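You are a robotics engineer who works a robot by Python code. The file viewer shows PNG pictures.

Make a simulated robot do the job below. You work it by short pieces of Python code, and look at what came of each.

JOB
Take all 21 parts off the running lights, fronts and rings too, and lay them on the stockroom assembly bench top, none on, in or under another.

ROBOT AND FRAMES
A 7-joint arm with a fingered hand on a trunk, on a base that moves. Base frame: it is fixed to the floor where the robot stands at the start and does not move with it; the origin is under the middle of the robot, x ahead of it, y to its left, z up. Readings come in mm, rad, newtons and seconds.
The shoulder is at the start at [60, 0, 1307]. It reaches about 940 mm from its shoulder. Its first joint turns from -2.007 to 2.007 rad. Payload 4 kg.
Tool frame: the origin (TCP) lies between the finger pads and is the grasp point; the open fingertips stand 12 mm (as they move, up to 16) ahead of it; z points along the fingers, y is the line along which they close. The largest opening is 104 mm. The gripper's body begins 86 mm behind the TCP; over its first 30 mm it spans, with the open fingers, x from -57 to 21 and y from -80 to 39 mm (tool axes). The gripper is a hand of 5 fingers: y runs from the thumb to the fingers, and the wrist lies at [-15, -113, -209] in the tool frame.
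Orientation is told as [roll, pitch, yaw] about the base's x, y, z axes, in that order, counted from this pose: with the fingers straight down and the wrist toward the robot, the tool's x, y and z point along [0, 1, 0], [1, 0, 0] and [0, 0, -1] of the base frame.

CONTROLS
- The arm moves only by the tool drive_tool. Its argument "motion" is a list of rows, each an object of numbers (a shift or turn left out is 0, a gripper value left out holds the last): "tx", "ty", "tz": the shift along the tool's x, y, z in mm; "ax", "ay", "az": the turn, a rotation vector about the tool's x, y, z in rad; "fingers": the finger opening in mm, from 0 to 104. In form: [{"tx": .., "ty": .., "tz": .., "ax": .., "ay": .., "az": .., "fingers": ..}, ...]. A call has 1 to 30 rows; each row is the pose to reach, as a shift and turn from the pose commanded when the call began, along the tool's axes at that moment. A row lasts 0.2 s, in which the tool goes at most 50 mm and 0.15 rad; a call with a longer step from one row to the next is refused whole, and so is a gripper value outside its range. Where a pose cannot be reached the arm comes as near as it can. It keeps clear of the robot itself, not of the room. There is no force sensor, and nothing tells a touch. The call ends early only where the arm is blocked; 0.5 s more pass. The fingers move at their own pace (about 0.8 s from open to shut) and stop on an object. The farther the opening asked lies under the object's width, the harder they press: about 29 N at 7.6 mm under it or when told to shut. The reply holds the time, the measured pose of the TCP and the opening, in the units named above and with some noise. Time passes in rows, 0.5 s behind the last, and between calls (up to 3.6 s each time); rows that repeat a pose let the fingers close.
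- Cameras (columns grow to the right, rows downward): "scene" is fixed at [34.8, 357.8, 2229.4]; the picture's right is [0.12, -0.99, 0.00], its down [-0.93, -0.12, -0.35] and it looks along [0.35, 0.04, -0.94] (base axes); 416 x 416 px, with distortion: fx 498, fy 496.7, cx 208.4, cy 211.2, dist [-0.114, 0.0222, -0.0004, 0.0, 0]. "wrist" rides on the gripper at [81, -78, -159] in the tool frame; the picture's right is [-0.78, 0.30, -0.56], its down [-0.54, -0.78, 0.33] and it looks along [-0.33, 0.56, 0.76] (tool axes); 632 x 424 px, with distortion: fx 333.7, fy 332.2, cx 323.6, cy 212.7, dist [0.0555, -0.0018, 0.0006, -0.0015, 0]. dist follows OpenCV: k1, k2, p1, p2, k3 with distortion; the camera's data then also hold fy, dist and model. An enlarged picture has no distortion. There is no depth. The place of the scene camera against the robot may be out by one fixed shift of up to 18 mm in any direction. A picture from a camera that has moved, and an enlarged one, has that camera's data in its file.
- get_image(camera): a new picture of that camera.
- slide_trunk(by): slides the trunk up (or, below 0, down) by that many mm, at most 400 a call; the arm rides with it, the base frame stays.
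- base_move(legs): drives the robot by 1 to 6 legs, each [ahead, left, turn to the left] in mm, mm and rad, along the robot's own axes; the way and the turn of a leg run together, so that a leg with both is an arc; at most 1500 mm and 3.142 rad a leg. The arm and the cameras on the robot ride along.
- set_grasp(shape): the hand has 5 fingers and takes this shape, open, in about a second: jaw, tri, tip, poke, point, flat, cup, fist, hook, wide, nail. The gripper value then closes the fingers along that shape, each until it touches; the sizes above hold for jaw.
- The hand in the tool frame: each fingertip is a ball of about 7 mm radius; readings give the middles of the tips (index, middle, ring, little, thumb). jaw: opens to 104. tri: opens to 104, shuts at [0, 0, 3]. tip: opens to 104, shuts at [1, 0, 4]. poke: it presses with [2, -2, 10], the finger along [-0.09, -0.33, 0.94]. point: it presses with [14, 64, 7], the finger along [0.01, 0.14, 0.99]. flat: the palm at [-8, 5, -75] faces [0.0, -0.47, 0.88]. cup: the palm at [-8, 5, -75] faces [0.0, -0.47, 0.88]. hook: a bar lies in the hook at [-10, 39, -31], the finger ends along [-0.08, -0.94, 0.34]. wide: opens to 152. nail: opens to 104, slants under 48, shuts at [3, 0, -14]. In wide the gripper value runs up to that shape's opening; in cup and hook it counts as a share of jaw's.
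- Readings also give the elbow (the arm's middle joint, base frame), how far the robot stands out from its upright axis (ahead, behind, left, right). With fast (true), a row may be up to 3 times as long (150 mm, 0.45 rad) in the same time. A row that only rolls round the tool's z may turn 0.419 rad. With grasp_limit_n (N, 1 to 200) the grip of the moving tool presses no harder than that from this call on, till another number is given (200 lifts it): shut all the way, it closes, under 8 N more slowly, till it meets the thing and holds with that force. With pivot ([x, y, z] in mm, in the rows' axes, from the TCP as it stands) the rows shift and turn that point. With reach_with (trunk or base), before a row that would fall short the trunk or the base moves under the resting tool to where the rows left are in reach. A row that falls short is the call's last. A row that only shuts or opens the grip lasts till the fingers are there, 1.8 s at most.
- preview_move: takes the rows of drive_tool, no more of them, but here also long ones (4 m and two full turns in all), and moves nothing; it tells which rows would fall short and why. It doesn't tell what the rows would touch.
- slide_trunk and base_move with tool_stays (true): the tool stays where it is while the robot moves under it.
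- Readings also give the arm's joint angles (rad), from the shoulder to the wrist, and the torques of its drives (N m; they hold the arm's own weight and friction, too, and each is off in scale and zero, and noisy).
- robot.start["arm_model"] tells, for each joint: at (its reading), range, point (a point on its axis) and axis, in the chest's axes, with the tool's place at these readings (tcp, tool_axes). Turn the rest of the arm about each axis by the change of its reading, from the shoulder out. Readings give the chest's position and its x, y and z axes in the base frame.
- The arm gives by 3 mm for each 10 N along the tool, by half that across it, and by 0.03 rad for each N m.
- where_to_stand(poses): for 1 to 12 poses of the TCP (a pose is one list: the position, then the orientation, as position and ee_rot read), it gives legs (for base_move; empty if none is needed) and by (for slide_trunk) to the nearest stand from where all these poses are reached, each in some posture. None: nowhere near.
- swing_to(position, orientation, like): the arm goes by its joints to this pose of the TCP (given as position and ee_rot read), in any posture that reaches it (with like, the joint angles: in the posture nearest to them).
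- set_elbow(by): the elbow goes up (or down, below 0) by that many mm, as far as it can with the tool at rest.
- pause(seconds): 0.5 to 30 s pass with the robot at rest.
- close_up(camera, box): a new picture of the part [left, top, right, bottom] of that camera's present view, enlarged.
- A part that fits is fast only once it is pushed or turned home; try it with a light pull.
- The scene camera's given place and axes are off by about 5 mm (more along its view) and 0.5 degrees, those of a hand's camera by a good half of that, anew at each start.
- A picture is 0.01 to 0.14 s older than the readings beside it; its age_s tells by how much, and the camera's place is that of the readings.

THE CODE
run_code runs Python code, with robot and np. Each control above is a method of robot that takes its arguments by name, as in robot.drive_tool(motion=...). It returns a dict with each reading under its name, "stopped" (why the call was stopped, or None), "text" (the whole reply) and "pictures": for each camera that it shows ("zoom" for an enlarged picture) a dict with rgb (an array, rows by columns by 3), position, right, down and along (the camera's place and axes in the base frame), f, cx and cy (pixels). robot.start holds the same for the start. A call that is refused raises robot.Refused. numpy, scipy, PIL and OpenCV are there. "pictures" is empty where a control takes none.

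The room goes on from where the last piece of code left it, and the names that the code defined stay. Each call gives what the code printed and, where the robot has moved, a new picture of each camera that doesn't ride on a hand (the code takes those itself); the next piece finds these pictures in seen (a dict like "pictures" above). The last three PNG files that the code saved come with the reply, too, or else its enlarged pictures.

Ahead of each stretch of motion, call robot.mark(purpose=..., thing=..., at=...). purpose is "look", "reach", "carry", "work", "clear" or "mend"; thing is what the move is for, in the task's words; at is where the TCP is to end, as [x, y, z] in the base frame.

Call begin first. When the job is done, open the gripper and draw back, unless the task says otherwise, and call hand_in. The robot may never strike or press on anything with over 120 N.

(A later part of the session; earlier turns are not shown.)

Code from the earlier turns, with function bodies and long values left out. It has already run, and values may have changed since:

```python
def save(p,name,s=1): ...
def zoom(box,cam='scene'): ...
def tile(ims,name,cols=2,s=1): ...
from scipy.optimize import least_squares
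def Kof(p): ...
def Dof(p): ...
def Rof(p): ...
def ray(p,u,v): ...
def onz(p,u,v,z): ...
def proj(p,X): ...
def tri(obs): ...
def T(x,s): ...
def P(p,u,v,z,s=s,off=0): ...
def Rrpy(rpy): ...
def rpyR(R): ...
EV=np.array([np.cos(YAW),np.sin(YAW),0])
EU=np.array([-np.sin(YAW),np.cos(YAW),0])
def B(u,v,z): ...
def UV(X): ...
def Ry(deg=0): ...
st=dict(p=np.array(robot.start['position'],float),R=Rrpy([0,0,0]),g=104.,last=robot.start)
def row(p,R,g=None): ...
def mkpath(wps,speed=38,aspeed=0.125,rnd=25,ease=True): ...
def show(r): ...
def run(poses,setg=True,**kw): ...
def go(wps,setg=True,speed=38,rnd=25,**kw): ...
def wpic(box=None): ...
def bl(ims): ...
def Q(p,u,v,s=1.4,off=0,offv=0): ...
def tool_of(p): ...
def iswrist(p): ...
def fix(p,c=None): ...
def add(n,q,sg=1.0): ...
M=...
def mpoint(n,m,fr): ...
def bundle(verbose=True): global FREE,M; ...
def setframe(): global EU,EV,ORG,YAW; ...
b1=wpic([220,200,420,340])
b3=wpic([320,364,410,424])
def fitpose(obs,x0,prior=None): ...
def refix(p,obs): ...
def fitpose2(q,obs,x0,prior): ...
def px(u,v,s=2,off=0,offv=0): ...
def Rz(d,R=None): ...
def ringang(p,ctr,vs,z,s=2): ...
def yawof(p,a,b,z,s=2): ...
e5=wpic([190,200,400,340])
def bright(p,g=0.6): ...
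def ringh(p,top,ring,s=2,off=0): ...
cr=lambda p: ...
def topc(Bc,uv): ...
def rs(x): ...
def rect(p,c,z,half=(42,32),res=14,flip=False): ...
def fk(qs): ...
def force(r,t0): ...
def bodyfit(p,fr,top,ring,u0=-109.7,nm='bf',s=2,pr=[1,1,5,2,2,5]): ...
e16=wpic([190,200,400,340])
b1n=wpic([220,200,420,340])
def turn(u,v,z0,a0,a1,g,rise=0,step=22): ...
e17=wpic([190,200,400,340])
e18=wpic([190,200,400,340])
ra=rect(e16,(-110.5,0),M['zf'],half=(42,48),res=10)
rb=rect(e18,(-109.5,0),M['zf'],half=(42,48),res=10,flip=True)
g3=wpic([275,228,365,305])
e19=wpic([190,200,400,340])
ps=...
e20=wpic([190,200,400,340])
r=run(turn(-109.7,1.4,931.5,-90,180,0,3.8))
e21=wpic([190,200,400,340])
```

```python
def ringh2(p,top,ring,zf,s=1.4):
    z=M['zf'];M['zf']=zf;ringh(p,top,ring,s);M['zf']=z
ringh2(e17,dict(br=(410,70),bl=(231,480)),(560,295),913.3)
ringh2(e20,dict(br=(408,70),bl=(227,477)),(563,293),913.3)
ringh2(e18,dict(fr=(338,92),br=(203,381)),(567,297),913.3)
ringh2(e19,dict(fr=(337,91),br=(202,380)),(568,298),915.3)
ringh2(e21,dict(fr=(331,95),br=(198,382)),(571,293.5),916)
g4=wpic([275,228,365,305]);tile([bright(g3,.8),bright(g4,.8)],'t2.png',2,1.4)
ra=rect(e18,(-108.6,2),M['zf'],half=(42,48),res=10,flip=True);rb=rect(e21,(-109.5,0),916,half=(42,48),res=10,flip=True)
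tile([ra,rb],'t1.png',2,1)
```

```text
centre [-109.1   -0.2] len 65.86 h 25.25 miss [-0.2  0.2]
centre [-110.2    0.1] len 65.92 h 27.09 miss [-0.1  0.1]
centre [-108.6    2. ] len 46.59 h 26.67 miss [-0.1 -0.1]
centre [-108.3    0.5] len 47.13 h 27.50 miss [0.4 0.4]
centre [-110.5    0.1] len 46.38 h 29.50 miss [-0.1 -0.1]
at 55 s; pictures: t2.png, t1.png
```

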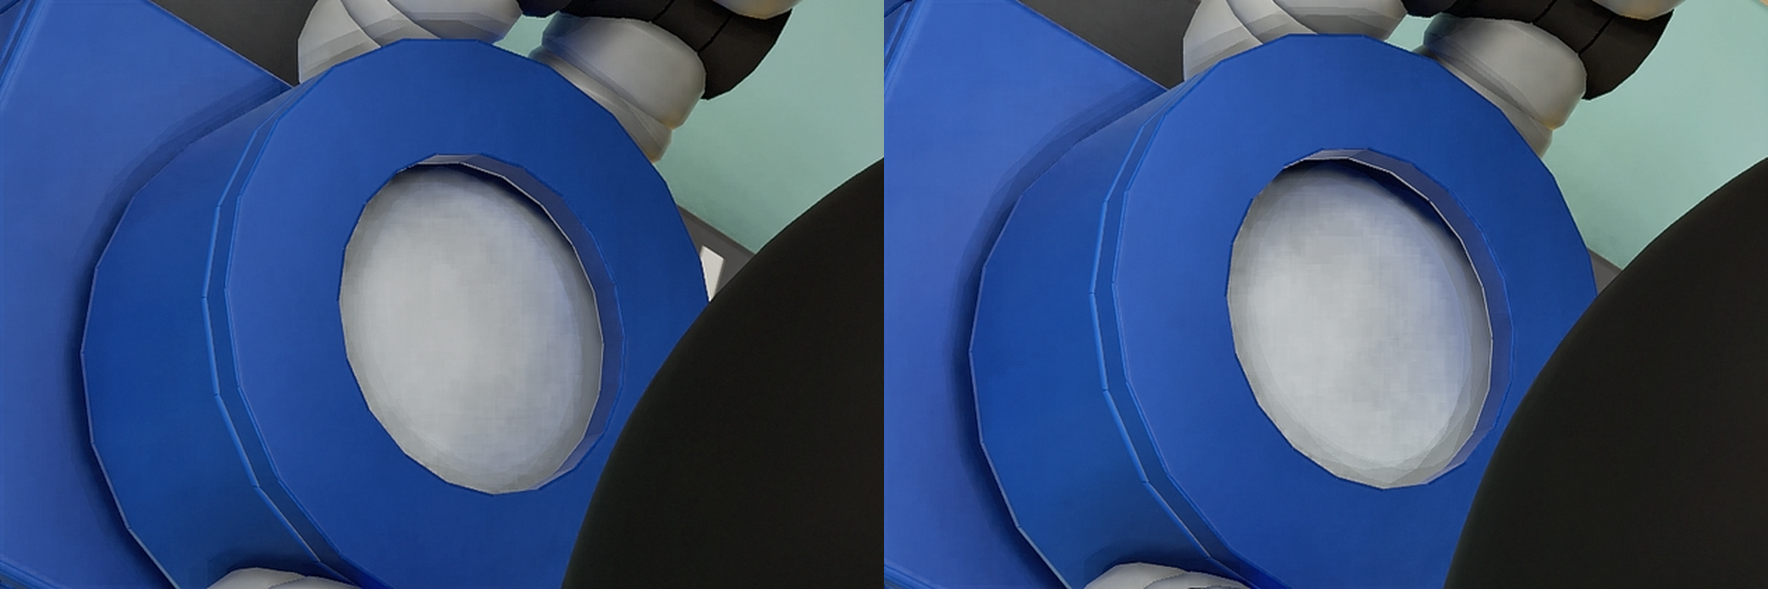

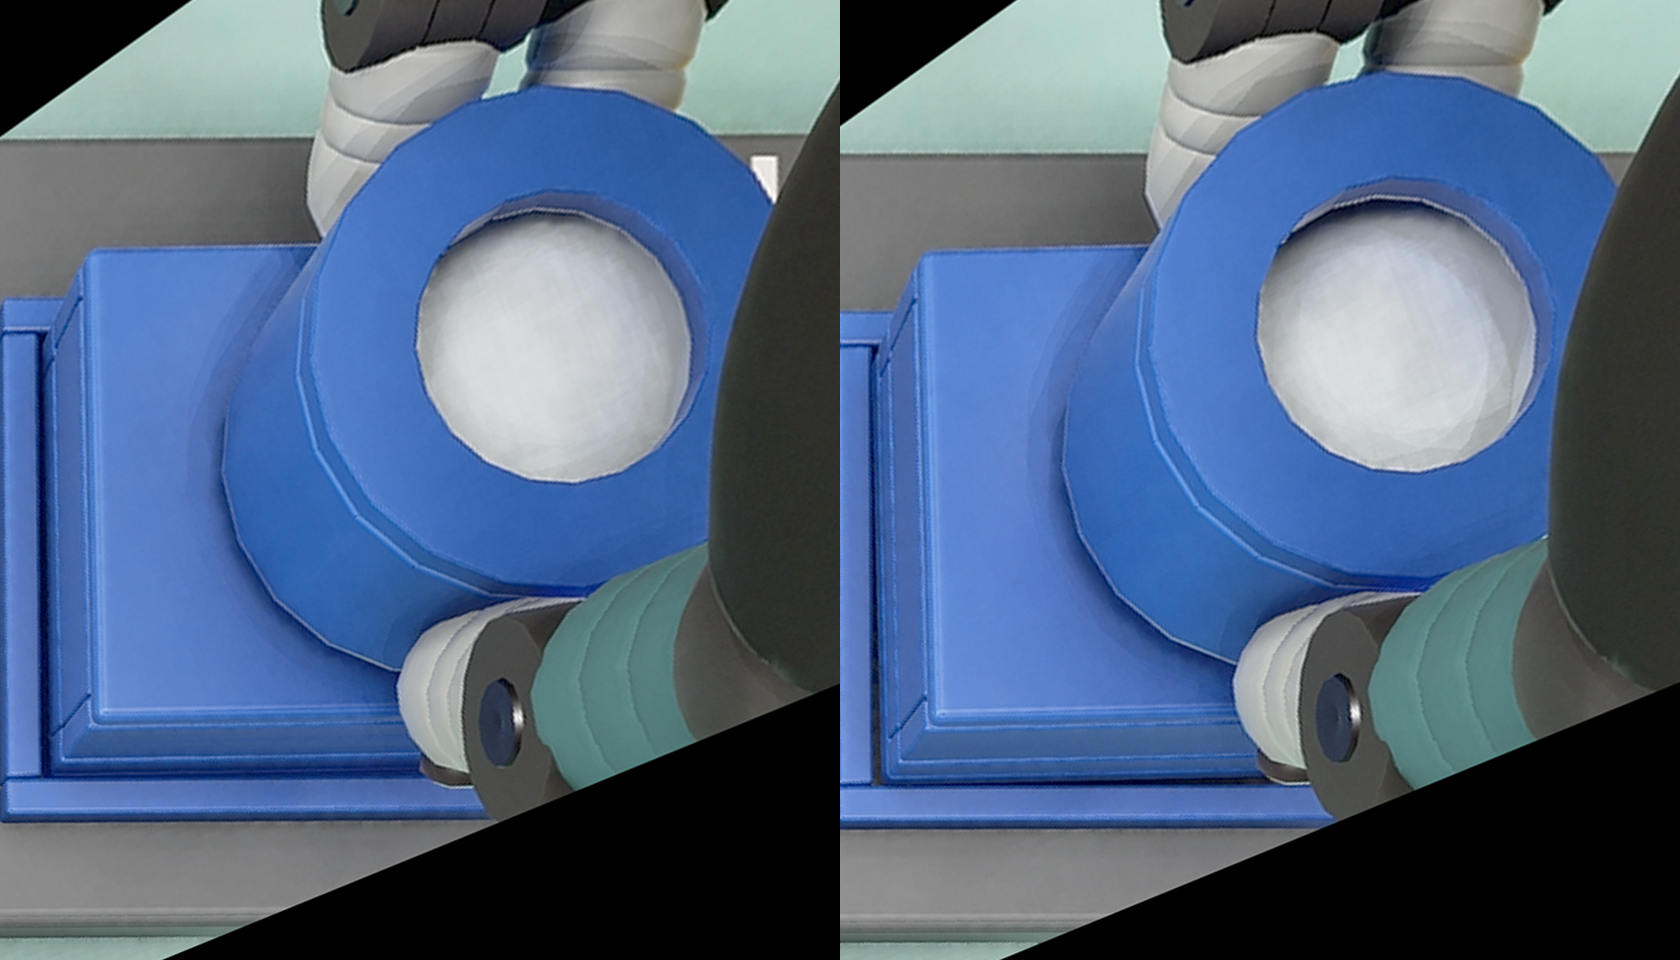

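```python
robot.mark(purpose='reach',thing='blue ring',at=list(B(-109.7,1.4,932)))
ps=[(B(-109.7,1.4,933),Ry(180),0),(B(-109.7,1.4,932),Ry(180),0),(B(-109.7,1.4,932),Ry(180),58),(B(-109.7,1.4,932),Ry(180),58)]+turn(-109.7,1.4,932,180,-90,58)
r=run(ps+[(ps[-1][0],ps[-1][1],0)]*2,grasp_limit_n=22);print(r['fingertips'])
e22=wpic([190,200,400,340])
robot.mark(purpose='work',thing='blue ring',at=list(B(-109.7,1.4,937)))
r=run(turn(-109.7,1.4,933.5,-90,180,0,3.5));print(r['fingertips'])
e23=wpic([190,200,400,340])
tile([bright(e20),bright(e22),bright(e21),bright(e23)],'t1.png',2,1.4)
```

```text
t 61.4 uvz [-108.9   -0.8  931.8] cmd [-109.7    1.4  932. ] rot [  0.1  -0.1 -77.8] gap 32.5 stopped None
[[7.4, 24.0, 4.7], [-9.0, 24.6, 4.3], [-25.0, -6.9, -61.5], [-36.3, -7.1, -67.8], [-0.3, -25.3, 3.7]]
t 64.8 uvz [-109.8    0.2  938. ] cmd [-109.7    1.4  937. ] rot [  -0.3   -0.1 -167.7] gap 31.4 stopped None
[[7.5, 22.7, 4.5], [-9.5, 22.7, 4.2], [-25.3, -4.3, -65.7], [-37.4, -6.0, -71.5], [-0.8, -24.7, 3.4]]
at 65 s; pictures: scene, t1.png
```

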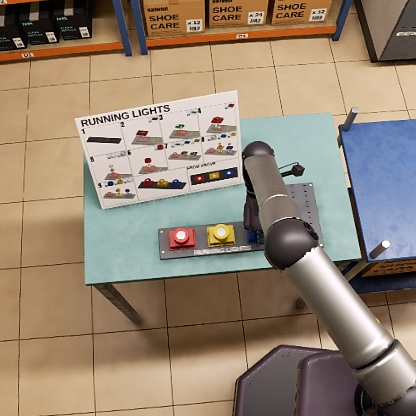

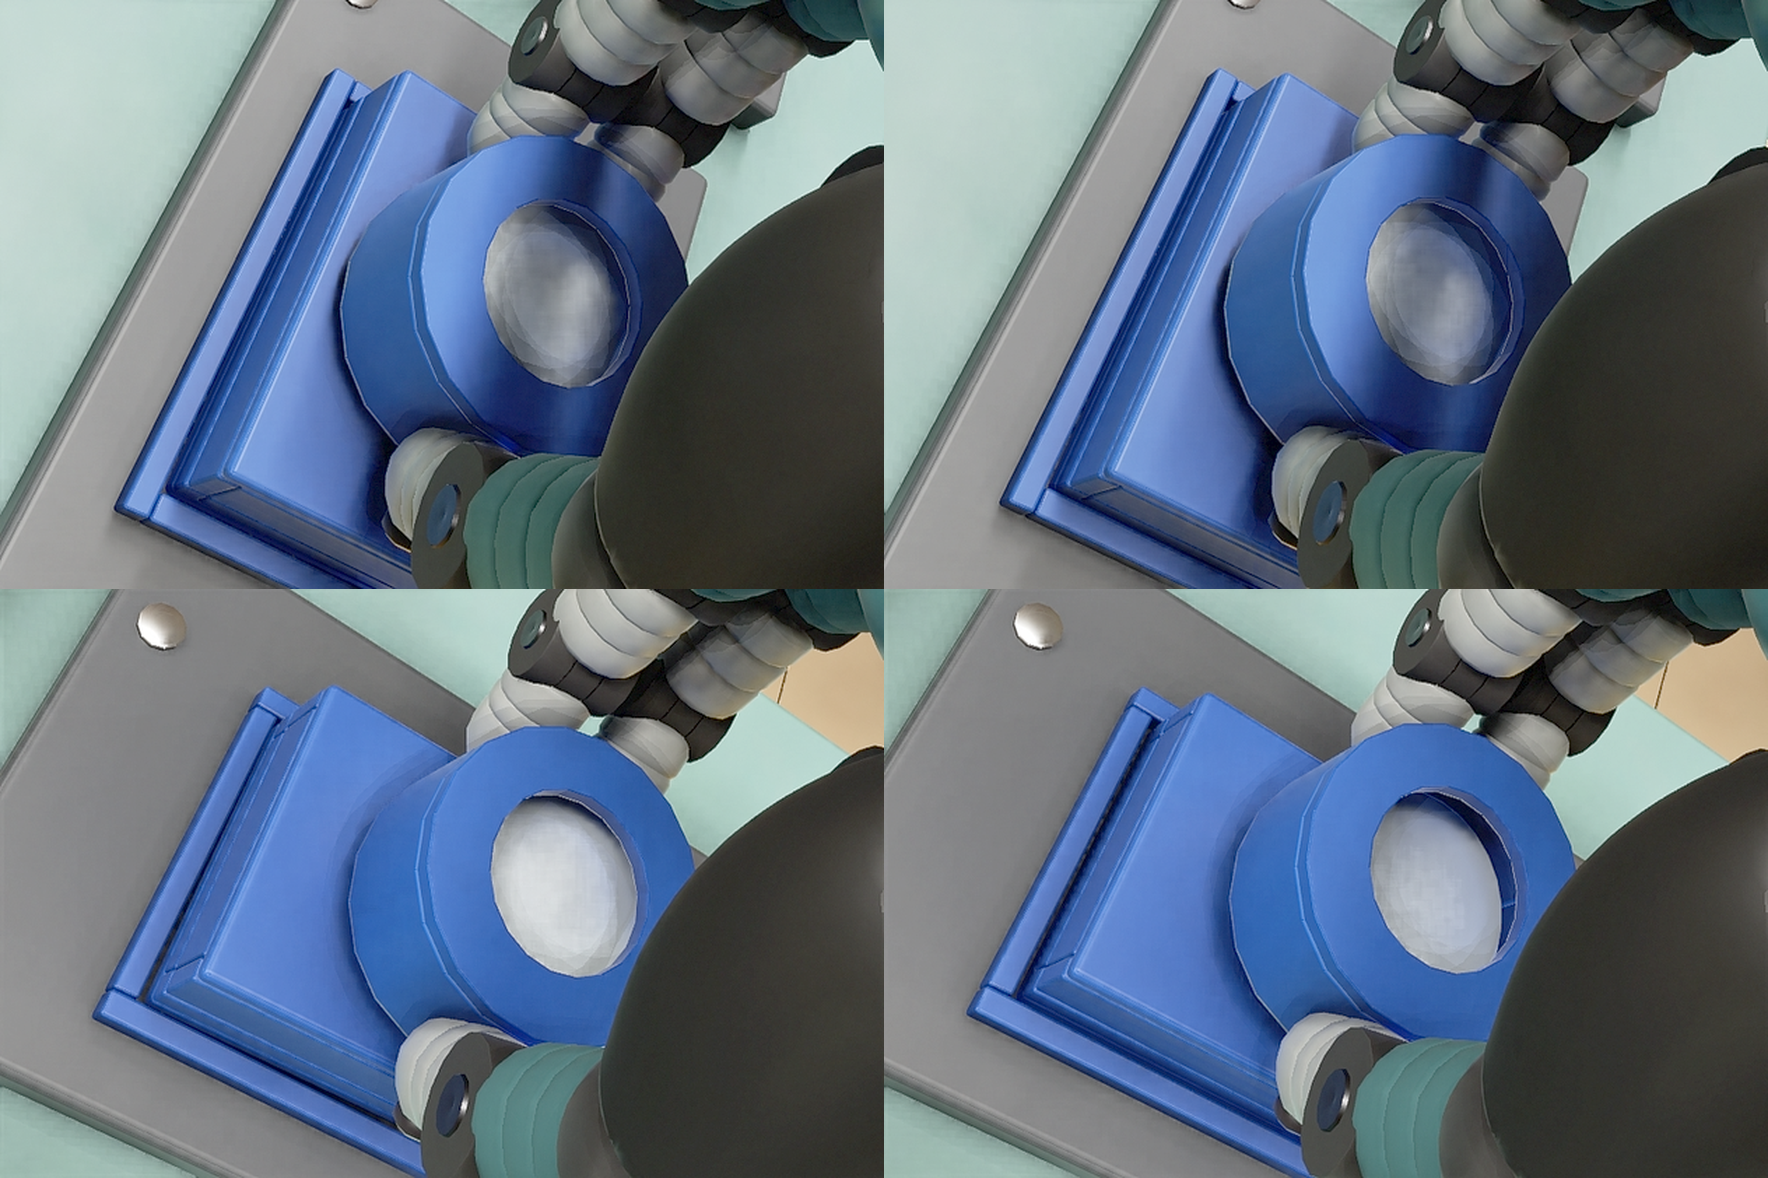

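```python
robot.mark(purpose='carry',thing='blue ring',at=list(B(-109.7,1.4,965)))
r=run([(B(-109.7,1.3,z),Ry(180),0) for z in (940,944,949,955,962,968)]);print(r['fingertips'])
e24=wpic([170,200,410,360]);save(bright(e24,.8),'t1.png',2)
w4=wpic();save(w4,'w.png',2)
```

```text
t 66.7 uvz [-109.6    0.1  968.3] cmd [-109.7    1.3  968. ] rot [  -0.1    0.  -167.9] gap 30.6 stopped None
[[9.8, 21.9, 3.8], [-7.6, 23.8, 3.8], [-25.3, -4.3, -65.7], [-37.4, -6.0, -71.5], [-2.7, -26.1, 2.5]]
at 67 s; pictures: scene, t1.png, w.png
```

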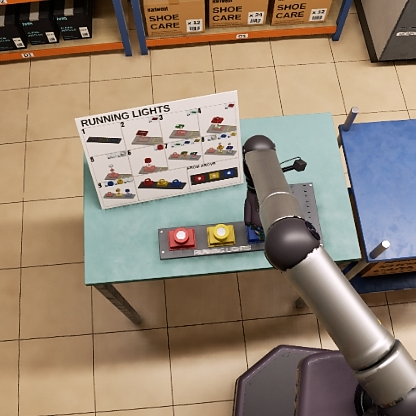

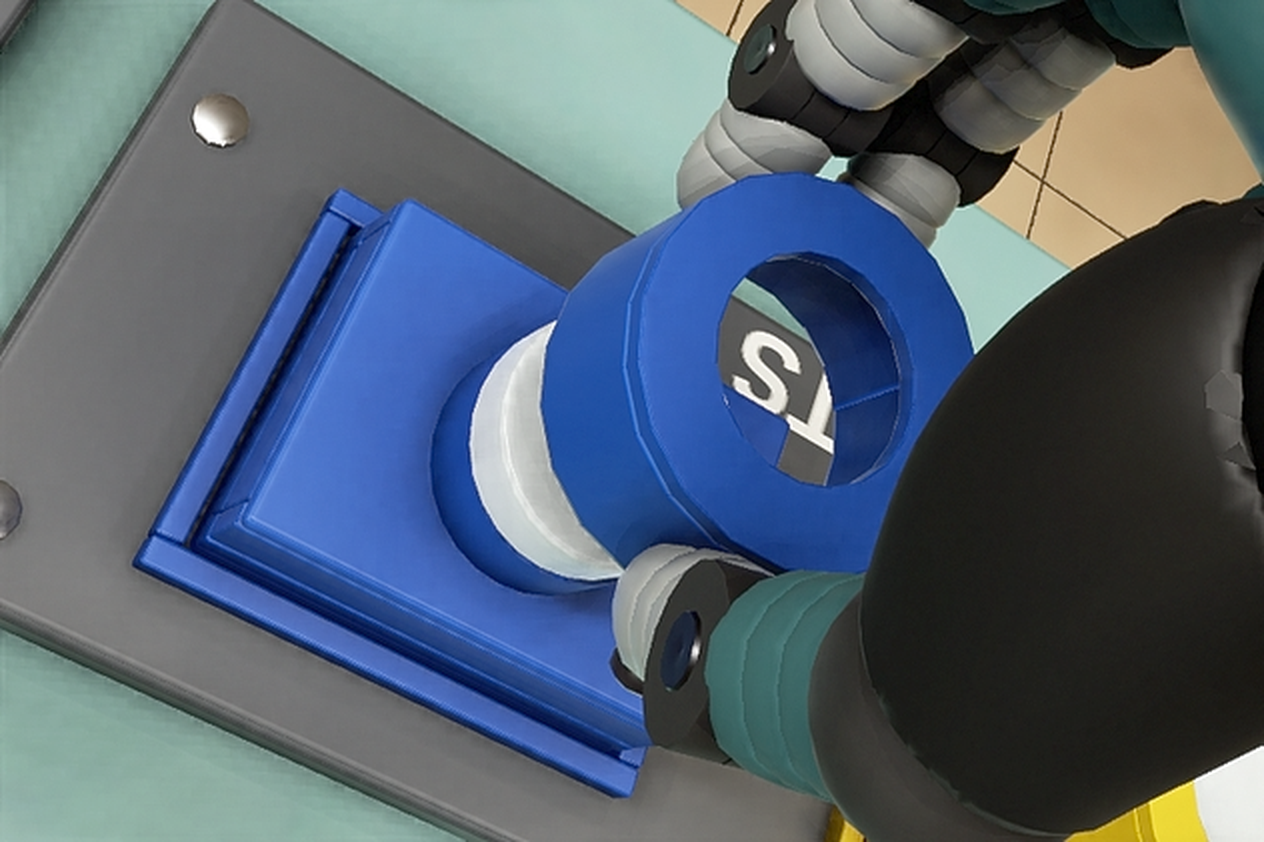

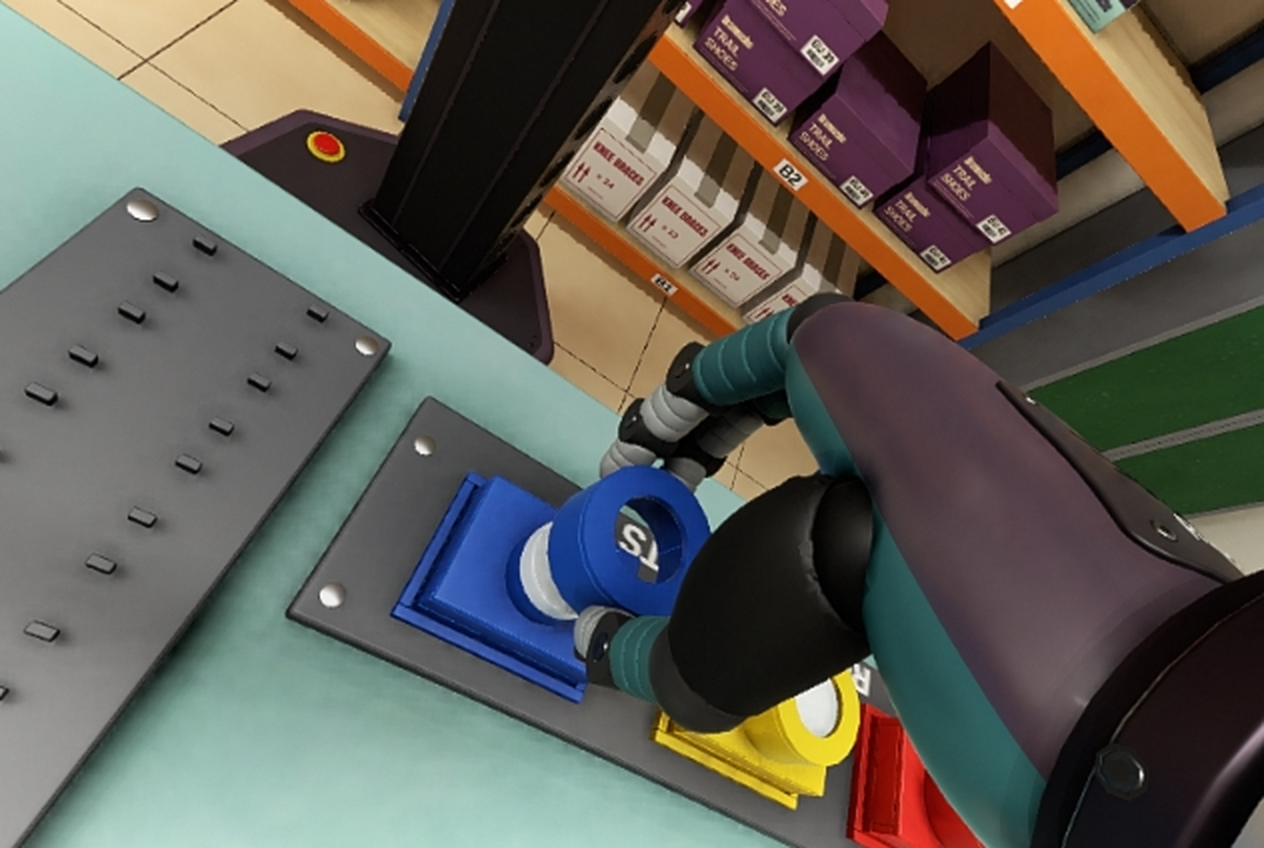

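```python
add('scr_fr',Q(e24,220,120,2));add('scr_br',Q(w4,331,595,2),.4);add('rack_fl',Q(w4,367,346,2),.4)
add('bf_fr',Q(e24,340,188,2));add('bf_br',Q(e24,139,560,2),1.5);add('bf_bl',Q(e24,629,795,2),1.5)
add('bf_fr',Q(e21,262,99,1.4));add('scr_fr',Q(e21,161,37,1.4))
add('bf_br',Q(e17,341,67,1.4));add('bf_bl',Q(e17,124,506,1.4),1.5)
add('bf_fl',Q(e5,571,97,2));add('bf_fr',Q(e5,158,622,2),1.5)
bundle()
k1=wpic([130,270,220,330]);k2=wpic([165,160,255,220]);tile([bright(k1,.7),bright(k2,.7)],'t1.png',2,1.4)
```

```text
{'w': array([ 3.7,  0.9, -0.8,  1.9,  5. , -6.3]), 's': array([ 1. , -8.8,  5.3,  2.4, -0.1, -7.4])} [0.8 0.7 0.9 3.  2.9 2.6]
{'ox': (464.3, 0.5), 'oy': (375.5, 0.5), 'yaw': (12.1, 0.2), 'd': (109.9, 0.4), 'a': (32.7, 0.1), 'b': (23.5, 0.1), 'zf': (912.7, 1.0), 'zr': (937.2, 1.0), 'fa': (37.5, 0.1), 'fb': (28.4, 0.1), 'zn': (894.5, 1.0), 'zs': (890.7, 1.0), 'su': (165.8, 0.5), 'sv1': (29.9, 0.3), 'sv0': (-29.9, 0.3)}
{'rack_bl': array([-202.3,  133. ,  890.9]), 'rack_br': array([-278.5,  132.9,  890.5]), 'rack_fl': array([-202.1,  -51.3,  891.9]), 'bench_br': array([-390.8,  381.5,  874.7]), 'post': array([-461.2,  372.6,  895.4])} [[ 1.   0.3  0.1  0.6 -0.5 -0.3]
 [ 0.1 -0.3 -0.1 -0.5 -0.2 -0.7]
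 [-0.3 -0.6 -0.2 -0.5  0.3  0.2]
 [-0.3  0.4  0.2  0.4  0.5 -0.1]
 [-0.1  0.  -0.   0.   0.2 -0. ]
 [ 0.   0.4 -0.2  0.4  0.1  0.3]
 [ 0.2 -0.   0.  -0.  -0.3  0. ]
 [ 0.2 -0.2  0.1 -0.3 -0.1  0.1]
 [-0.5 -0.1  0.  -0.   0.5 -0.1]]
rms 0.6353440089243995 [('y_ring', array([2.3, 1.1]))] [-0.4  0.5 -0.4  0.1  1.8  0.6  0.3 -0.5  0.5 -0.3]
at 67 s; pictures: t1.png
```

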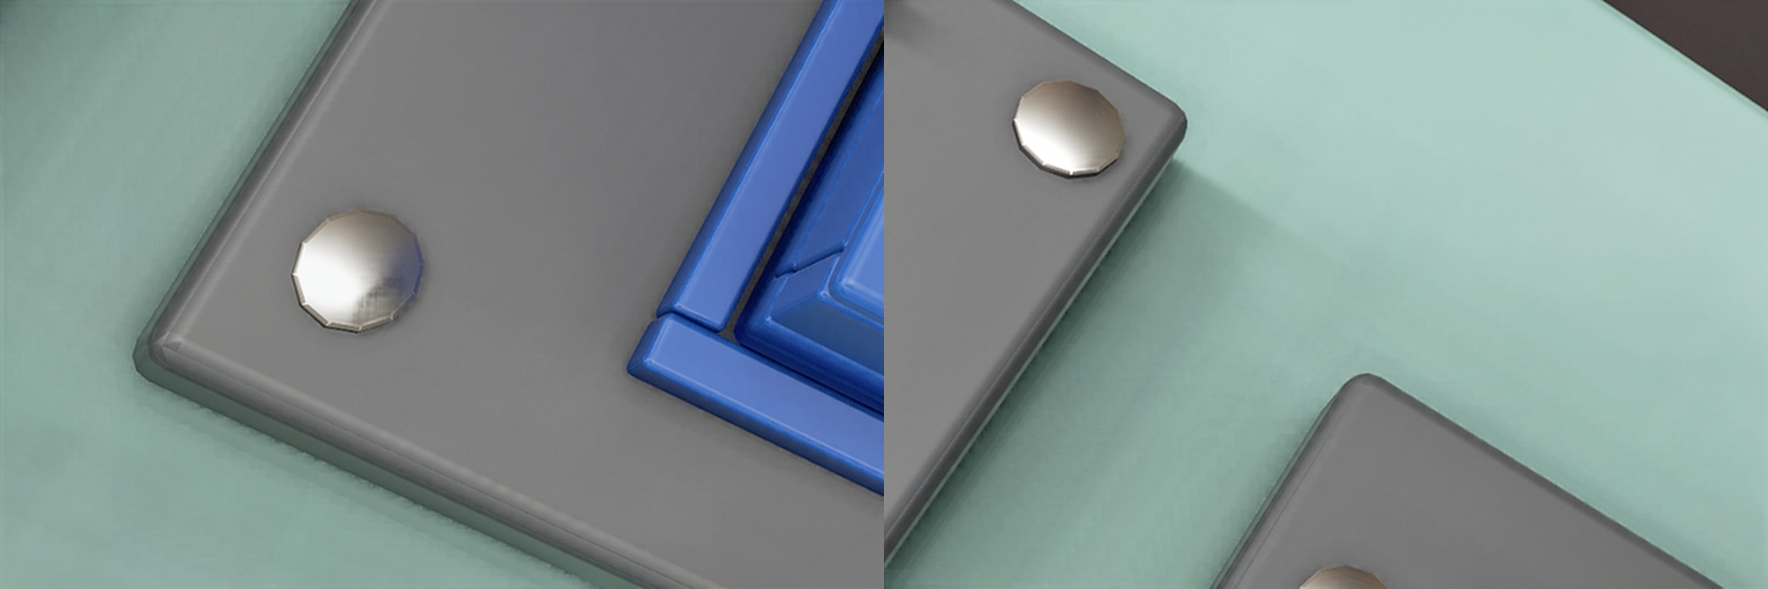

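```python
setframe()
def zat(p,uv,axis,val):
    o,d=ray(fix(p),*uv);o=UV(o);d=np.array([d@EU,d@EV,d[2]]);return o+d*(val-o[axis])/d[axis]
top=UV(onz(fix(b3),322,250,889.5));print(top,zat(b3,(246,270),0,top[0]))
top=UV(onz(fix(k1),*px(400,462,1.4),889.3));print(top,zat(k1,px(400,492,1.4),1,top[1]))
def circ(c,r,n=60): 
    a=np.linspace(0,2*np.pi,n);return np.array([B(c[0]+r*np.cos(t),c[1]+r*np.sin(t),c[2]) for t in a])
def fitcirc(p,uvs,c0,r0,pri,s=2,off=0,offv=0):
    q=fix(p)
    def res(x):
        return np.r_[[np.hypot(*(UV(onz(q,*px(*uv,s,off,offv),x[2]))[:2]-x[:2]))-x[3] for uv in uvs],(x-np.r_[c0,r0])/np.array(pri)*0.1]
    o=least_squares(res,np.r_[c0,r0].astype(float));return o.x,np.round(o.fun[:len(uvs)],2)
cb=UV(onz(fix(e24),*px(340,188),M['zn']));print('frame corner seen at',cb,'model',-M['d']-M['fa'],-M['fb'])
ringh2(e24,dict(fr=(406,198),br=(242,524)),(600,430),M['zf'],s=2)
print('ring top',fitcirc(e24,[(634,365),(652,450),(690,510),(665,240),(735,183),(810,173),(935,262),(970,340),(800,572)],(-110,0,977),21.3,[2,2,5,.1]))
print('ring foot',fitcirc(e24,[(540,405),(545,345),(568,292),(553,470),(580,527)],(-110,0,955),21.3,[.5,.5,9,.1]))
print('neck foot',fitcirc(e24,[(430,465),(447,400),(475,368),(445,535),(490,578),(540,595),(580,593)],(-110,0,M['zf']),17,[2,2,.1,3]))
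print('lens foot',fitcirc(e24,[(470,440),(482,385),(520,340),(485,510),(530,560),(590,581)],(-110,0,925),17,[.3,.3,9,3]))
print('lens top',fitcirc(e24,[(500,420),(512,370),(540,335),(515,490),(555,540),(600,562)],(-110,0,932),17,[.3,.3,9,3]))
```

```text
[-197.6  -43.8  889.5] [-197.6  -46.6  878.9]
[-157.2   38.6  889.3] [-154.8   38.6  878.6]
frame corner seen at [-147.4  -28.8  894.5] model -147.33260620448488 -28.353326095759524
centre [-109.5   -0.9] len 46.92 h 17.38 miss [-1.5 -1.5]
ring top (array([-110.2,   -0.5,  978.3,   21.3]), array([ 0.1,  0.4,  0.2, -0.1, -0.3,  0.1,  0.1,  0.2, -0.6]))
ring foot (array([-110.3,   -0.1,  957.8,   21.3]), array([-0. ,  0.1,  0. , -0.1,  0.1]))
neck foot (array([-109.2,   -1. ,  912.7,   16.4]), array([-0.1,  0. , -0. ,  0.3, -0.2, -0.2,  0.2]))
lens foot (array([-110.5,   -0.6,  927.9,   16.1]), array([-0. ,  0.1, -0. ,  0.1, -0.1,  0. ]))
lens top (array([-110.9,   -0.9,  935.5,   15.4]), array([ 0.1,  0.1, -0.1, -0.1, -0.1,  0. ]))
at 67 s; pictures: none, as the robot has not moved
```

```python
ZB=878.3
st['a']=180.
def path(wps,speed=36,rnd=22,astep=21):
    """wps: (u,v,z,yaw deg or None,gap or None); upright tool, smooth rows"""
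    P=[np.r_[UV(st['p']),st['a'],st['g']]]
    for w in wps:
        w=list(w)+[None]*(5-len(w));P.append(np.array([P[-1][k] if w[k] is None else w[k] for k in range(5)],float))
    P=np.array(P);n=len(wps)
    L=[max(np.linalg.norm(P[i+1,:3]-P[i,:3])/speed,abs(P[i+1,3]-P[i,3])/astep,1e-3) for i in range(n)]
    s=np.r_[0,np.cumsum(L)];pos=lambda t:np.array([np.interp(t,s,P[:,k]) for k in range(5)])
    def sm(t):
        for i in range(1,n):
            h=min(rnd/speed,L[i-1]/2,L[i]/2)
            if abs(t-s[i])<h:
                a=(t-s[i]+h)/(2*h);return (1-a)**2*pos(s[i]-h)+2*a*(1-a)*P[i]+a*a*pos(s[i]+h)
        return pos(t)
    m=max(1,int(np.ceil(s[-1]+1.3)));w=np.ones(m)
    if m>=3:w[0]=.55;w[-1]=.35;w[-2]=.8
    return [tuple(sm(t)) for t in np.cumsum(w)/w.sum()*s[-1]]
def ex(rows,**kw):
    r=run([(B(*x[:3]),Ry(x[3]),float(np.clip(x[4],0,152))) for x in rows],**kw);st['a']=rows[-1][3];return r
robot.mark(purpose='carry',thing='blue ring',at=list(B(-152,92,889)))
rows=path([(-118,20,968,150),(-152,92,935,10),(-152,92,896,0)])+[(-152,92,891.5,0,0),(-152,92,889,0,0)]
print(len(rows))
try: r=ex(rows)
except robot.Refused as e_: print('refused',e_)
e25=wpic([170,200,410,360]);save(bright(e25,.8),'t1.png',2)
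```

```text
13
refused row 1 steps farther than a row can; nothing moved
at 67 s; pictures: scene, t1.png
```

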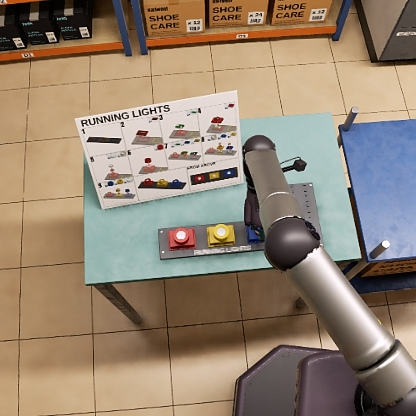

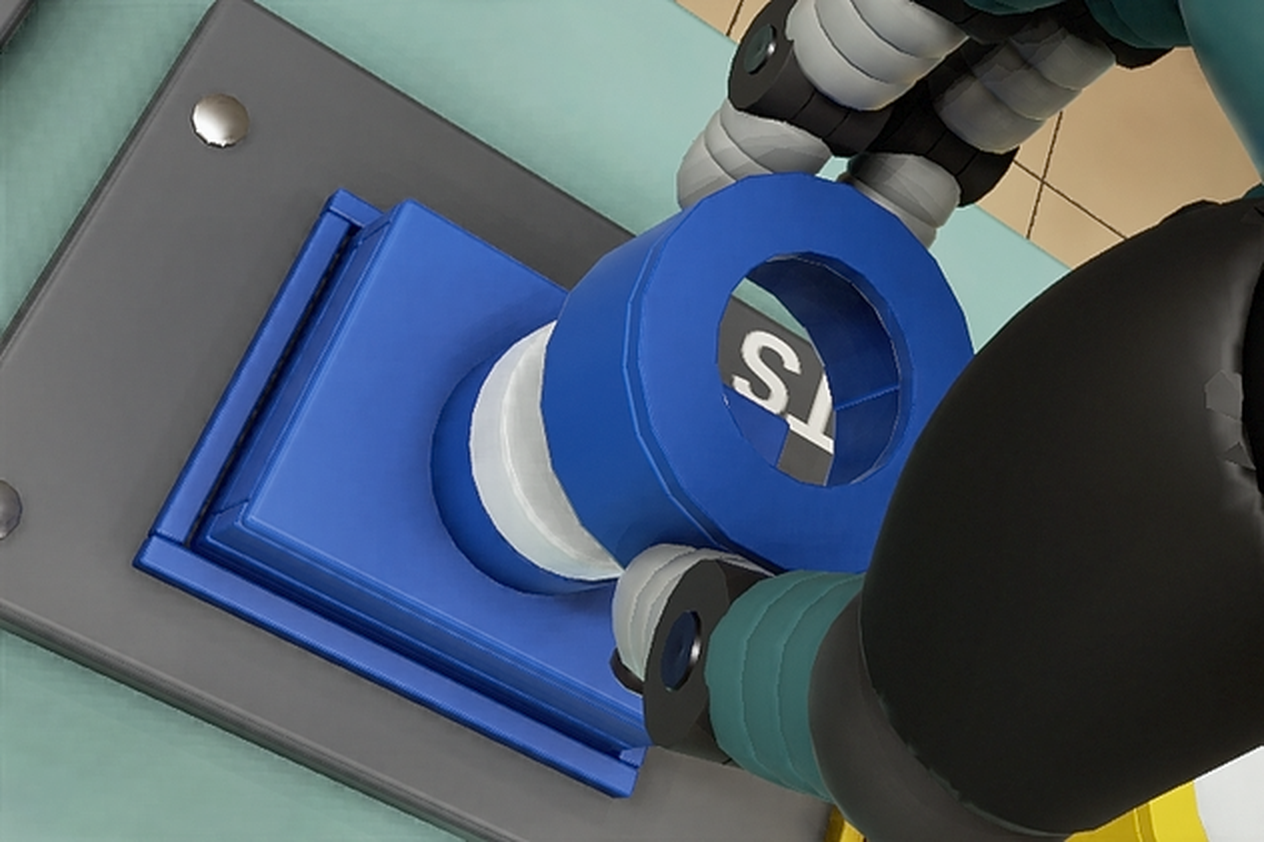

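```python
rows=path([(-118,20,968,145),(-152,92,945,12),(-152,92,897,0)],astep=15)+[(-152,92,892,0,0),(-152,92,889,0,0)]
print(len(rows))
r=ex(rows,fast=True);print(r['joint torques'])
e25=wpic([170,200,410,360]);save(bright(e25,.8),'t1.png',2)
sz=zoom([200,190,290,280]);save(sz,'t2.png',2)
```

```text
16
t 70.2 uvz [-152.2   91.1  892.2] cmd [-152.   92.  889.] rot [-0.1 -0.1 11.9] gap 30.8 stopped None
[-1.46, -13.9, -2.43, -4.63, 0.13, -0.08, -0.23]
at 70 s; pictures: scene, t1.png, t2.png
```

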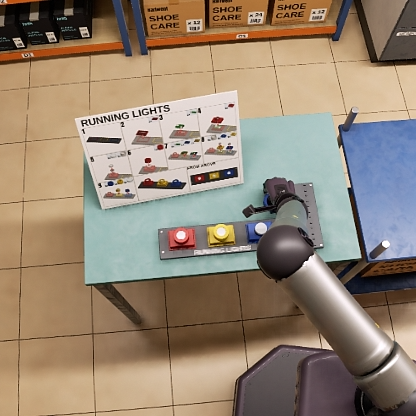

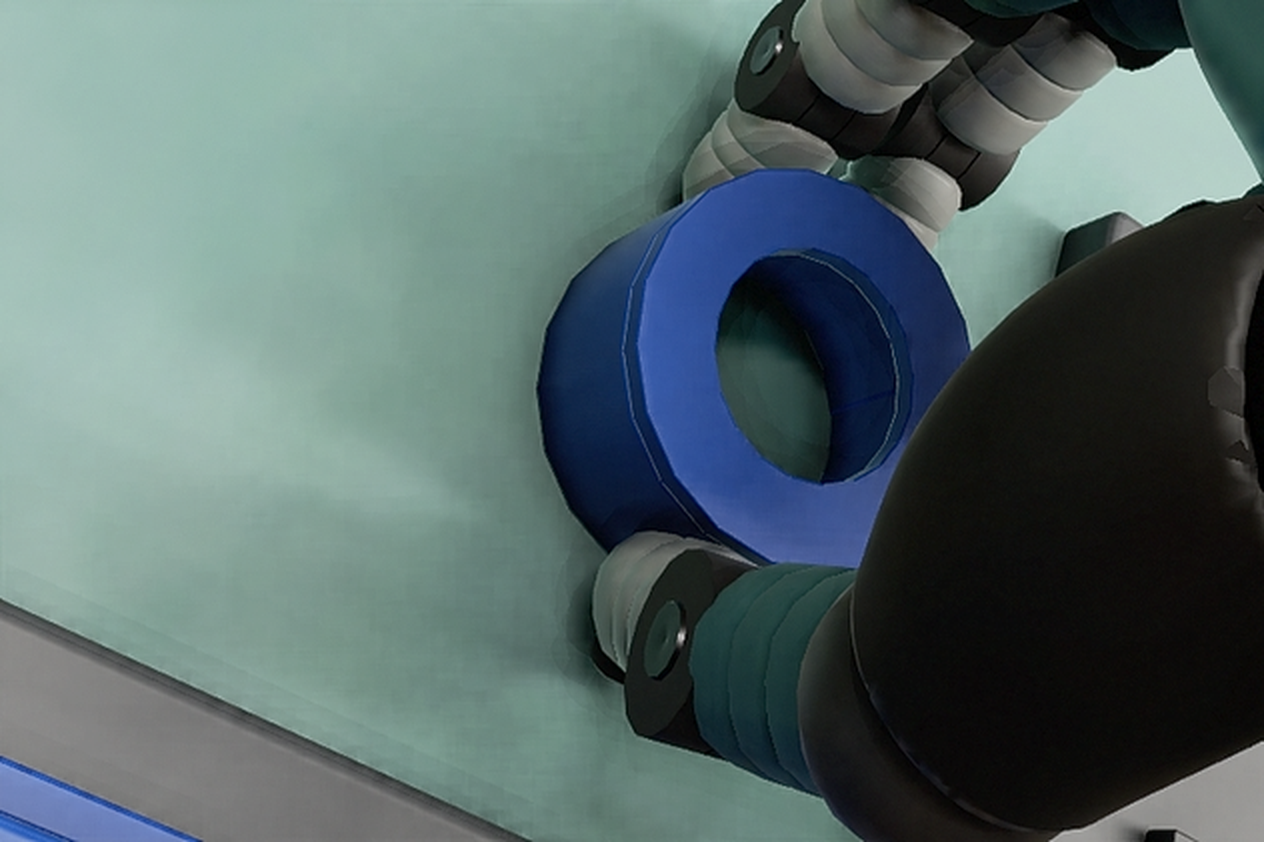

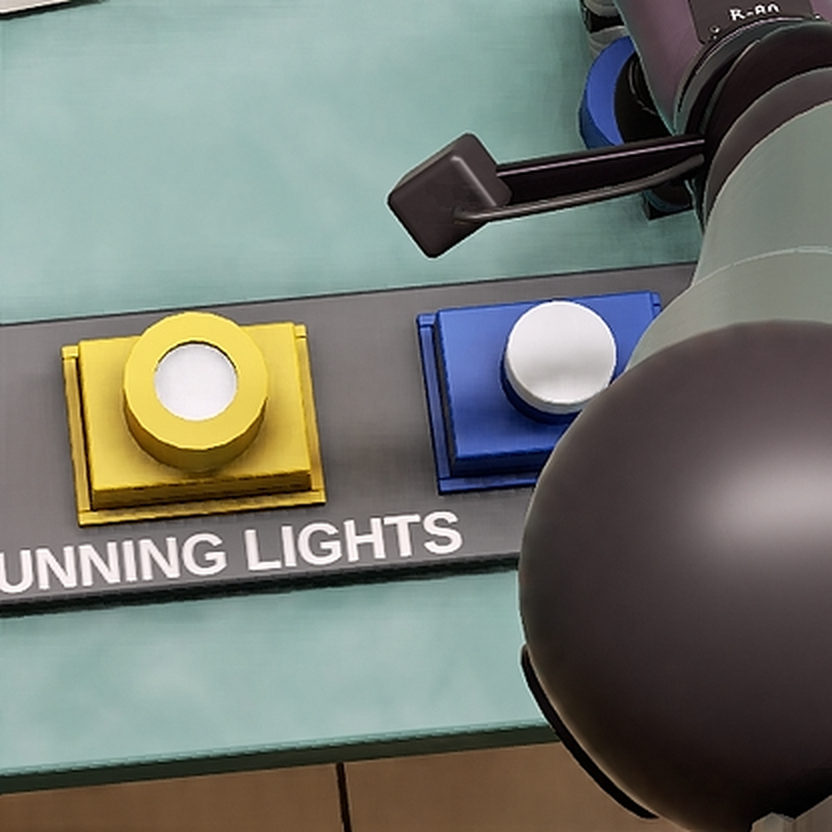

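```python
robot.mark(purpose='clear',thing='blue ring',at=list(B(-152,92,930)))
r=ex([(-152,92,892,0,56),(-152,92,892.5,0,56)]);print(r['fingertips'])
e26=wpic([170,200,410,360])
robot.mark(purpose='reach',thing='blue lens',at=list(B(-110,0.8,936)))
r=ex(path([(-152,92,955,0,56),(-110,0.8,965,0,48),(-110,0.8,936.5,0,48)],speed=30));print(r['fingertips'])
e27=wpic([200,205,380,325]);w5=wpic()
tile([bright(e25,.8),bright(e26,.8)],'t1.png',2,1.4);save(bright(e27,.8),'t2.png',2)
```

```text
t 71.2 uvz [-152.6   91.1  892. ] cmd [-152.    92.   892.5] rot [-0.2  0.  12. ] gap 56.1 stopped None
[[7.9, 37.8, 2.8], [-8.1, 36.5, 4.4], [-24.5, -6.0, -61.1], [-37.6, -7.8, -66.2], [-0.3, -37.5, 3.1]]
t 73.4 uvz [-110.8   -0.7  935.3] cmd [-110.     0.8  936.5] rot [-0.2  0.  12. ] gap 48.7 stopped None
[[9.4, 31.7, 3.8], [-8.2, 31.2, 3.8], [-24.9, -7.0, -54.9], [-37.8, -8.1, -61.8], [0.3, -32.4, 2.6]]
at 73 s; pictures: scene, t1.png, t2.png
```

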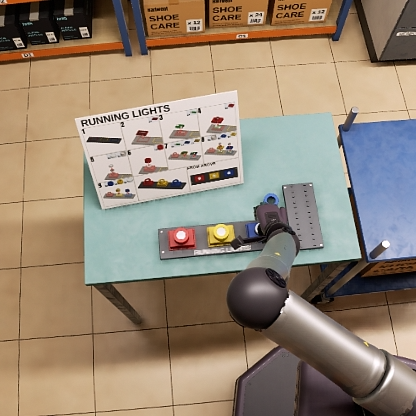

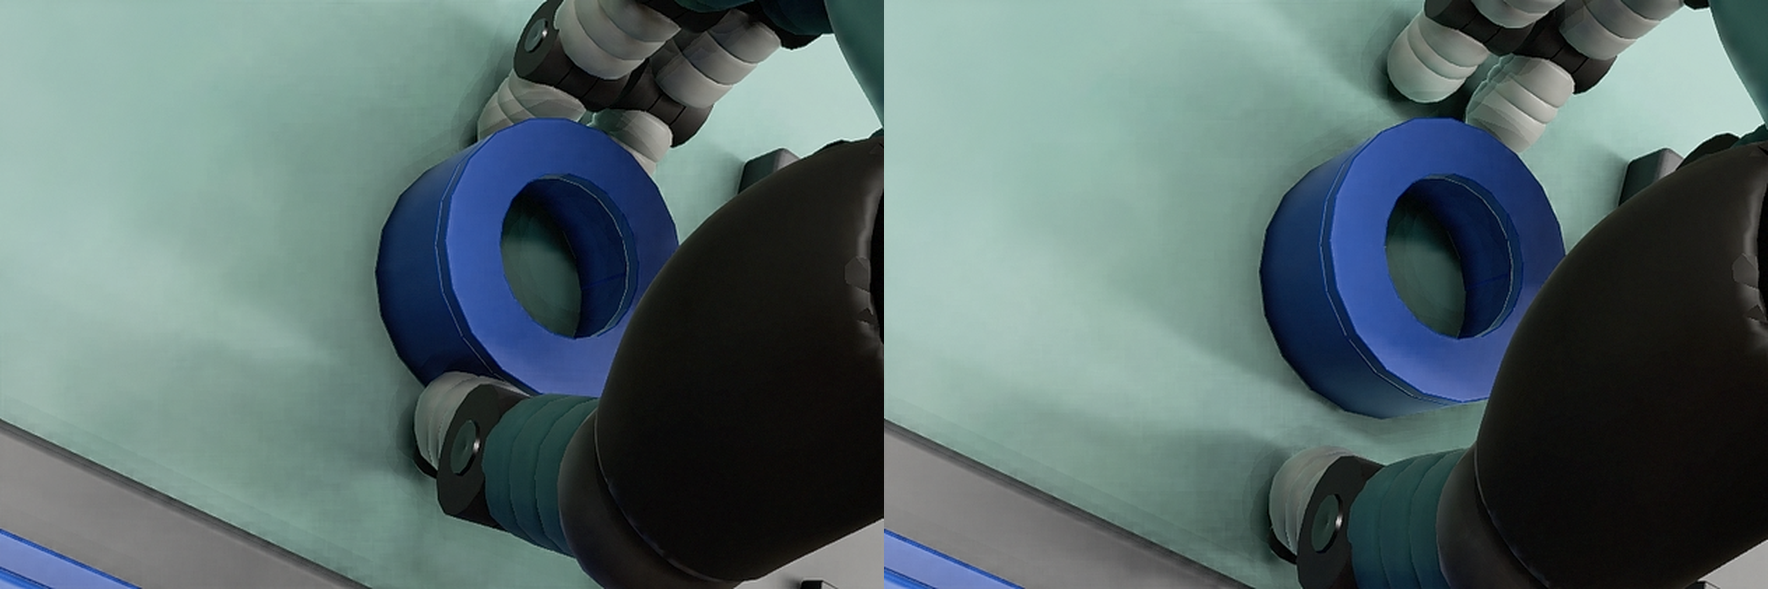

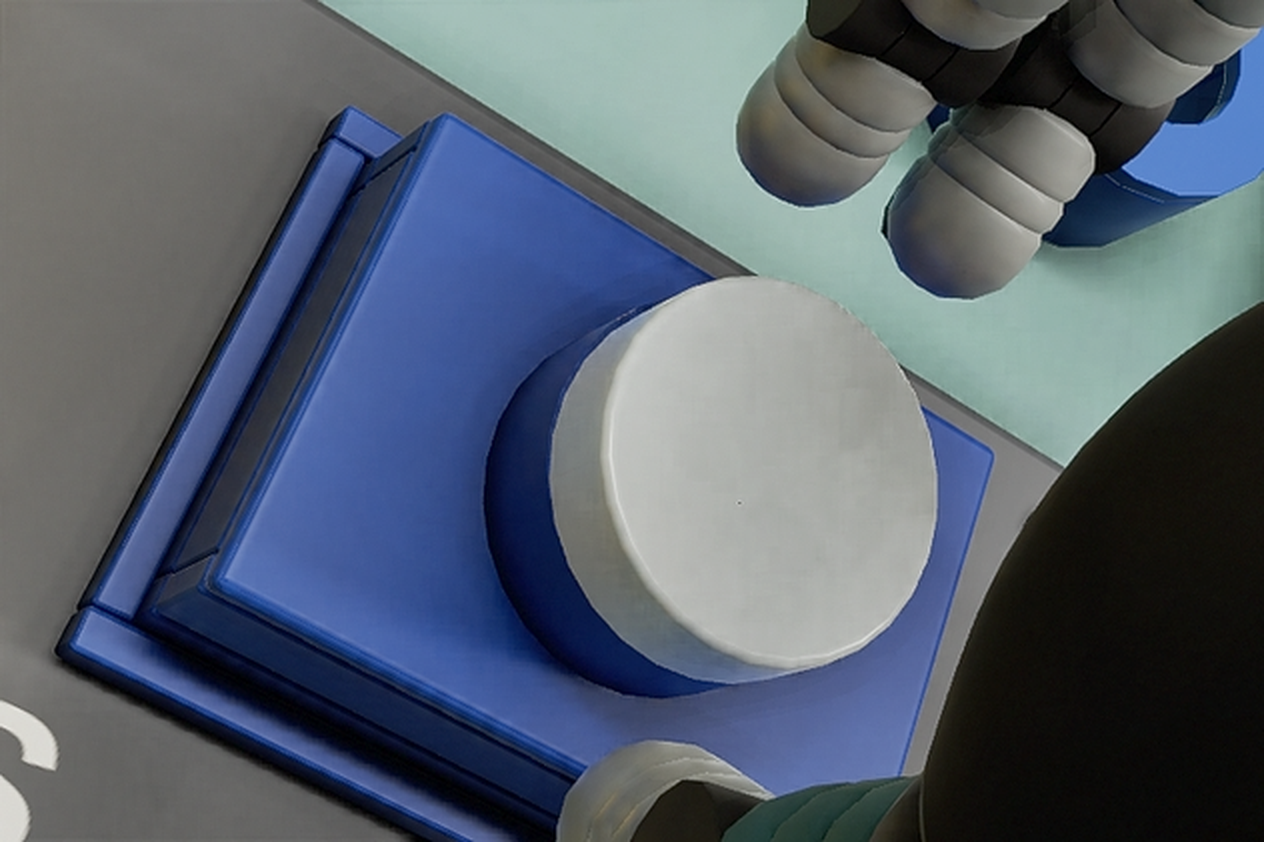

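```python
nf=fitcirc(e27,[(484,500),(510,400),(505,600),(570,670),(650,696)],(-110,0,M['zf']),16.4,[2,2,.1,3]);print('neck foot',nf)
c=nf[0]
print('lens foot',fitcirc(e27,[(551,470),(570,390),(565,560),(620,635),(720,684)],(c[0],c[1],925),16,[.2,.2,9,3]))
print('lens top',fitcirc(e27,[(603,450),(620,365),(680,292),(755,276),(850,310),(915,390),(937,490),(900,612),(790,668),(700,645),(630,560)],(c[0],c[1],933),16,[.2,.2,9,3]))
print(UV(tool_of(e27)[0]))
print('ring on bench',fitcirc(e26,[(376,272),(381,225),(400,193),(384,320),(405,362),(445,400),(490,416)],(-152,91,880),21.3,[3,3,5,.1],s=1.4),fitcirc(e26,[(446,245),(450,195),(475,148),(510,123),(550,117),(455,295),(482,348),(520,383),(568,398)],(-152,91,900),21.3,[3,3,5,.1],s=1.4))
```

```text
neck foot (array([-107.7,   -0.4,  912.7,   16. ]), array([-0.2,  0.1,  0.2, -0. , -0. ]))
lens foot (array([-108. ,   -0.7,  925.4,   16.1]), array([-0.1, -0.1,  0.2, -0.1,  0.1]))
lens top (array([-108. ,   -0.6,  934.4,   16.1]), array([-0.1, -0.1,  0.2, -0.1,  0. ,  0.1, -0.1, -0. , -0. ,  0.3, -0.1]))
[-109.8   -0.2  935.1]
ring on bench (array([-151.8,   90.1,  882.9,   21.3]), array([-0.1,  0.3, -0.1, -0.1, -0. ,  0. ,  0. ])) (array([-153. ,   91.1,  902. ,   21.3]), array([-0.2,  0.1,  0.1,  0.1, -0.1, -0.1,  0.1,  0.2, -0.1]))
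at 73 s; pictures: none, as the robot has not moved
```

```python
ZB=881.
r=ex([(-108.4,0.5,936.3,0,40),(-108.4,0.5,936.3,0,0),(-108.4,0.5,936.3,0,0)],grasp_limit_n=7);print(r['fingertips'])
robot.mark(purpose='carry',thing='blue lens',at=list(B(-98,92,892)))
r=ex([(-108.4,0.5,z,0,0) for z in (940,947,956)]);print(r['fingertips'])
e28=wpic([200,205,380,325]);save(bright(e28,.8),'t2.png',2)
```

```text
t 75.5 uvz [-106.5    0.3  936.8] cmd [-108.4    0.5  936.3] rot [-0.2  0.  12. ] gap 25.9 stopped None
[[8.9, 17.9, 3.2], [-8.7, 19.5, 4.4], [-24.9, -6.9, -62.6], [-35.6, -6.7, -68.0], [0.1, -23.2, 3.2]]
t 76.6 uvz [-106.9    0.5  954.9] cmd [-108.4    0.5  956. ] rot [-0.2  0.  12. ] gap 25.8 stopped None
[[8.9, 17.9, 3.2], [-8.7, 19.5, 4.4], [-25.0, -4.1, -66.0], [-37.2, -5.7, -70.2], [0.1, -23.2, 3.2]]
at 77 s; pictures: scene, t2.png
```

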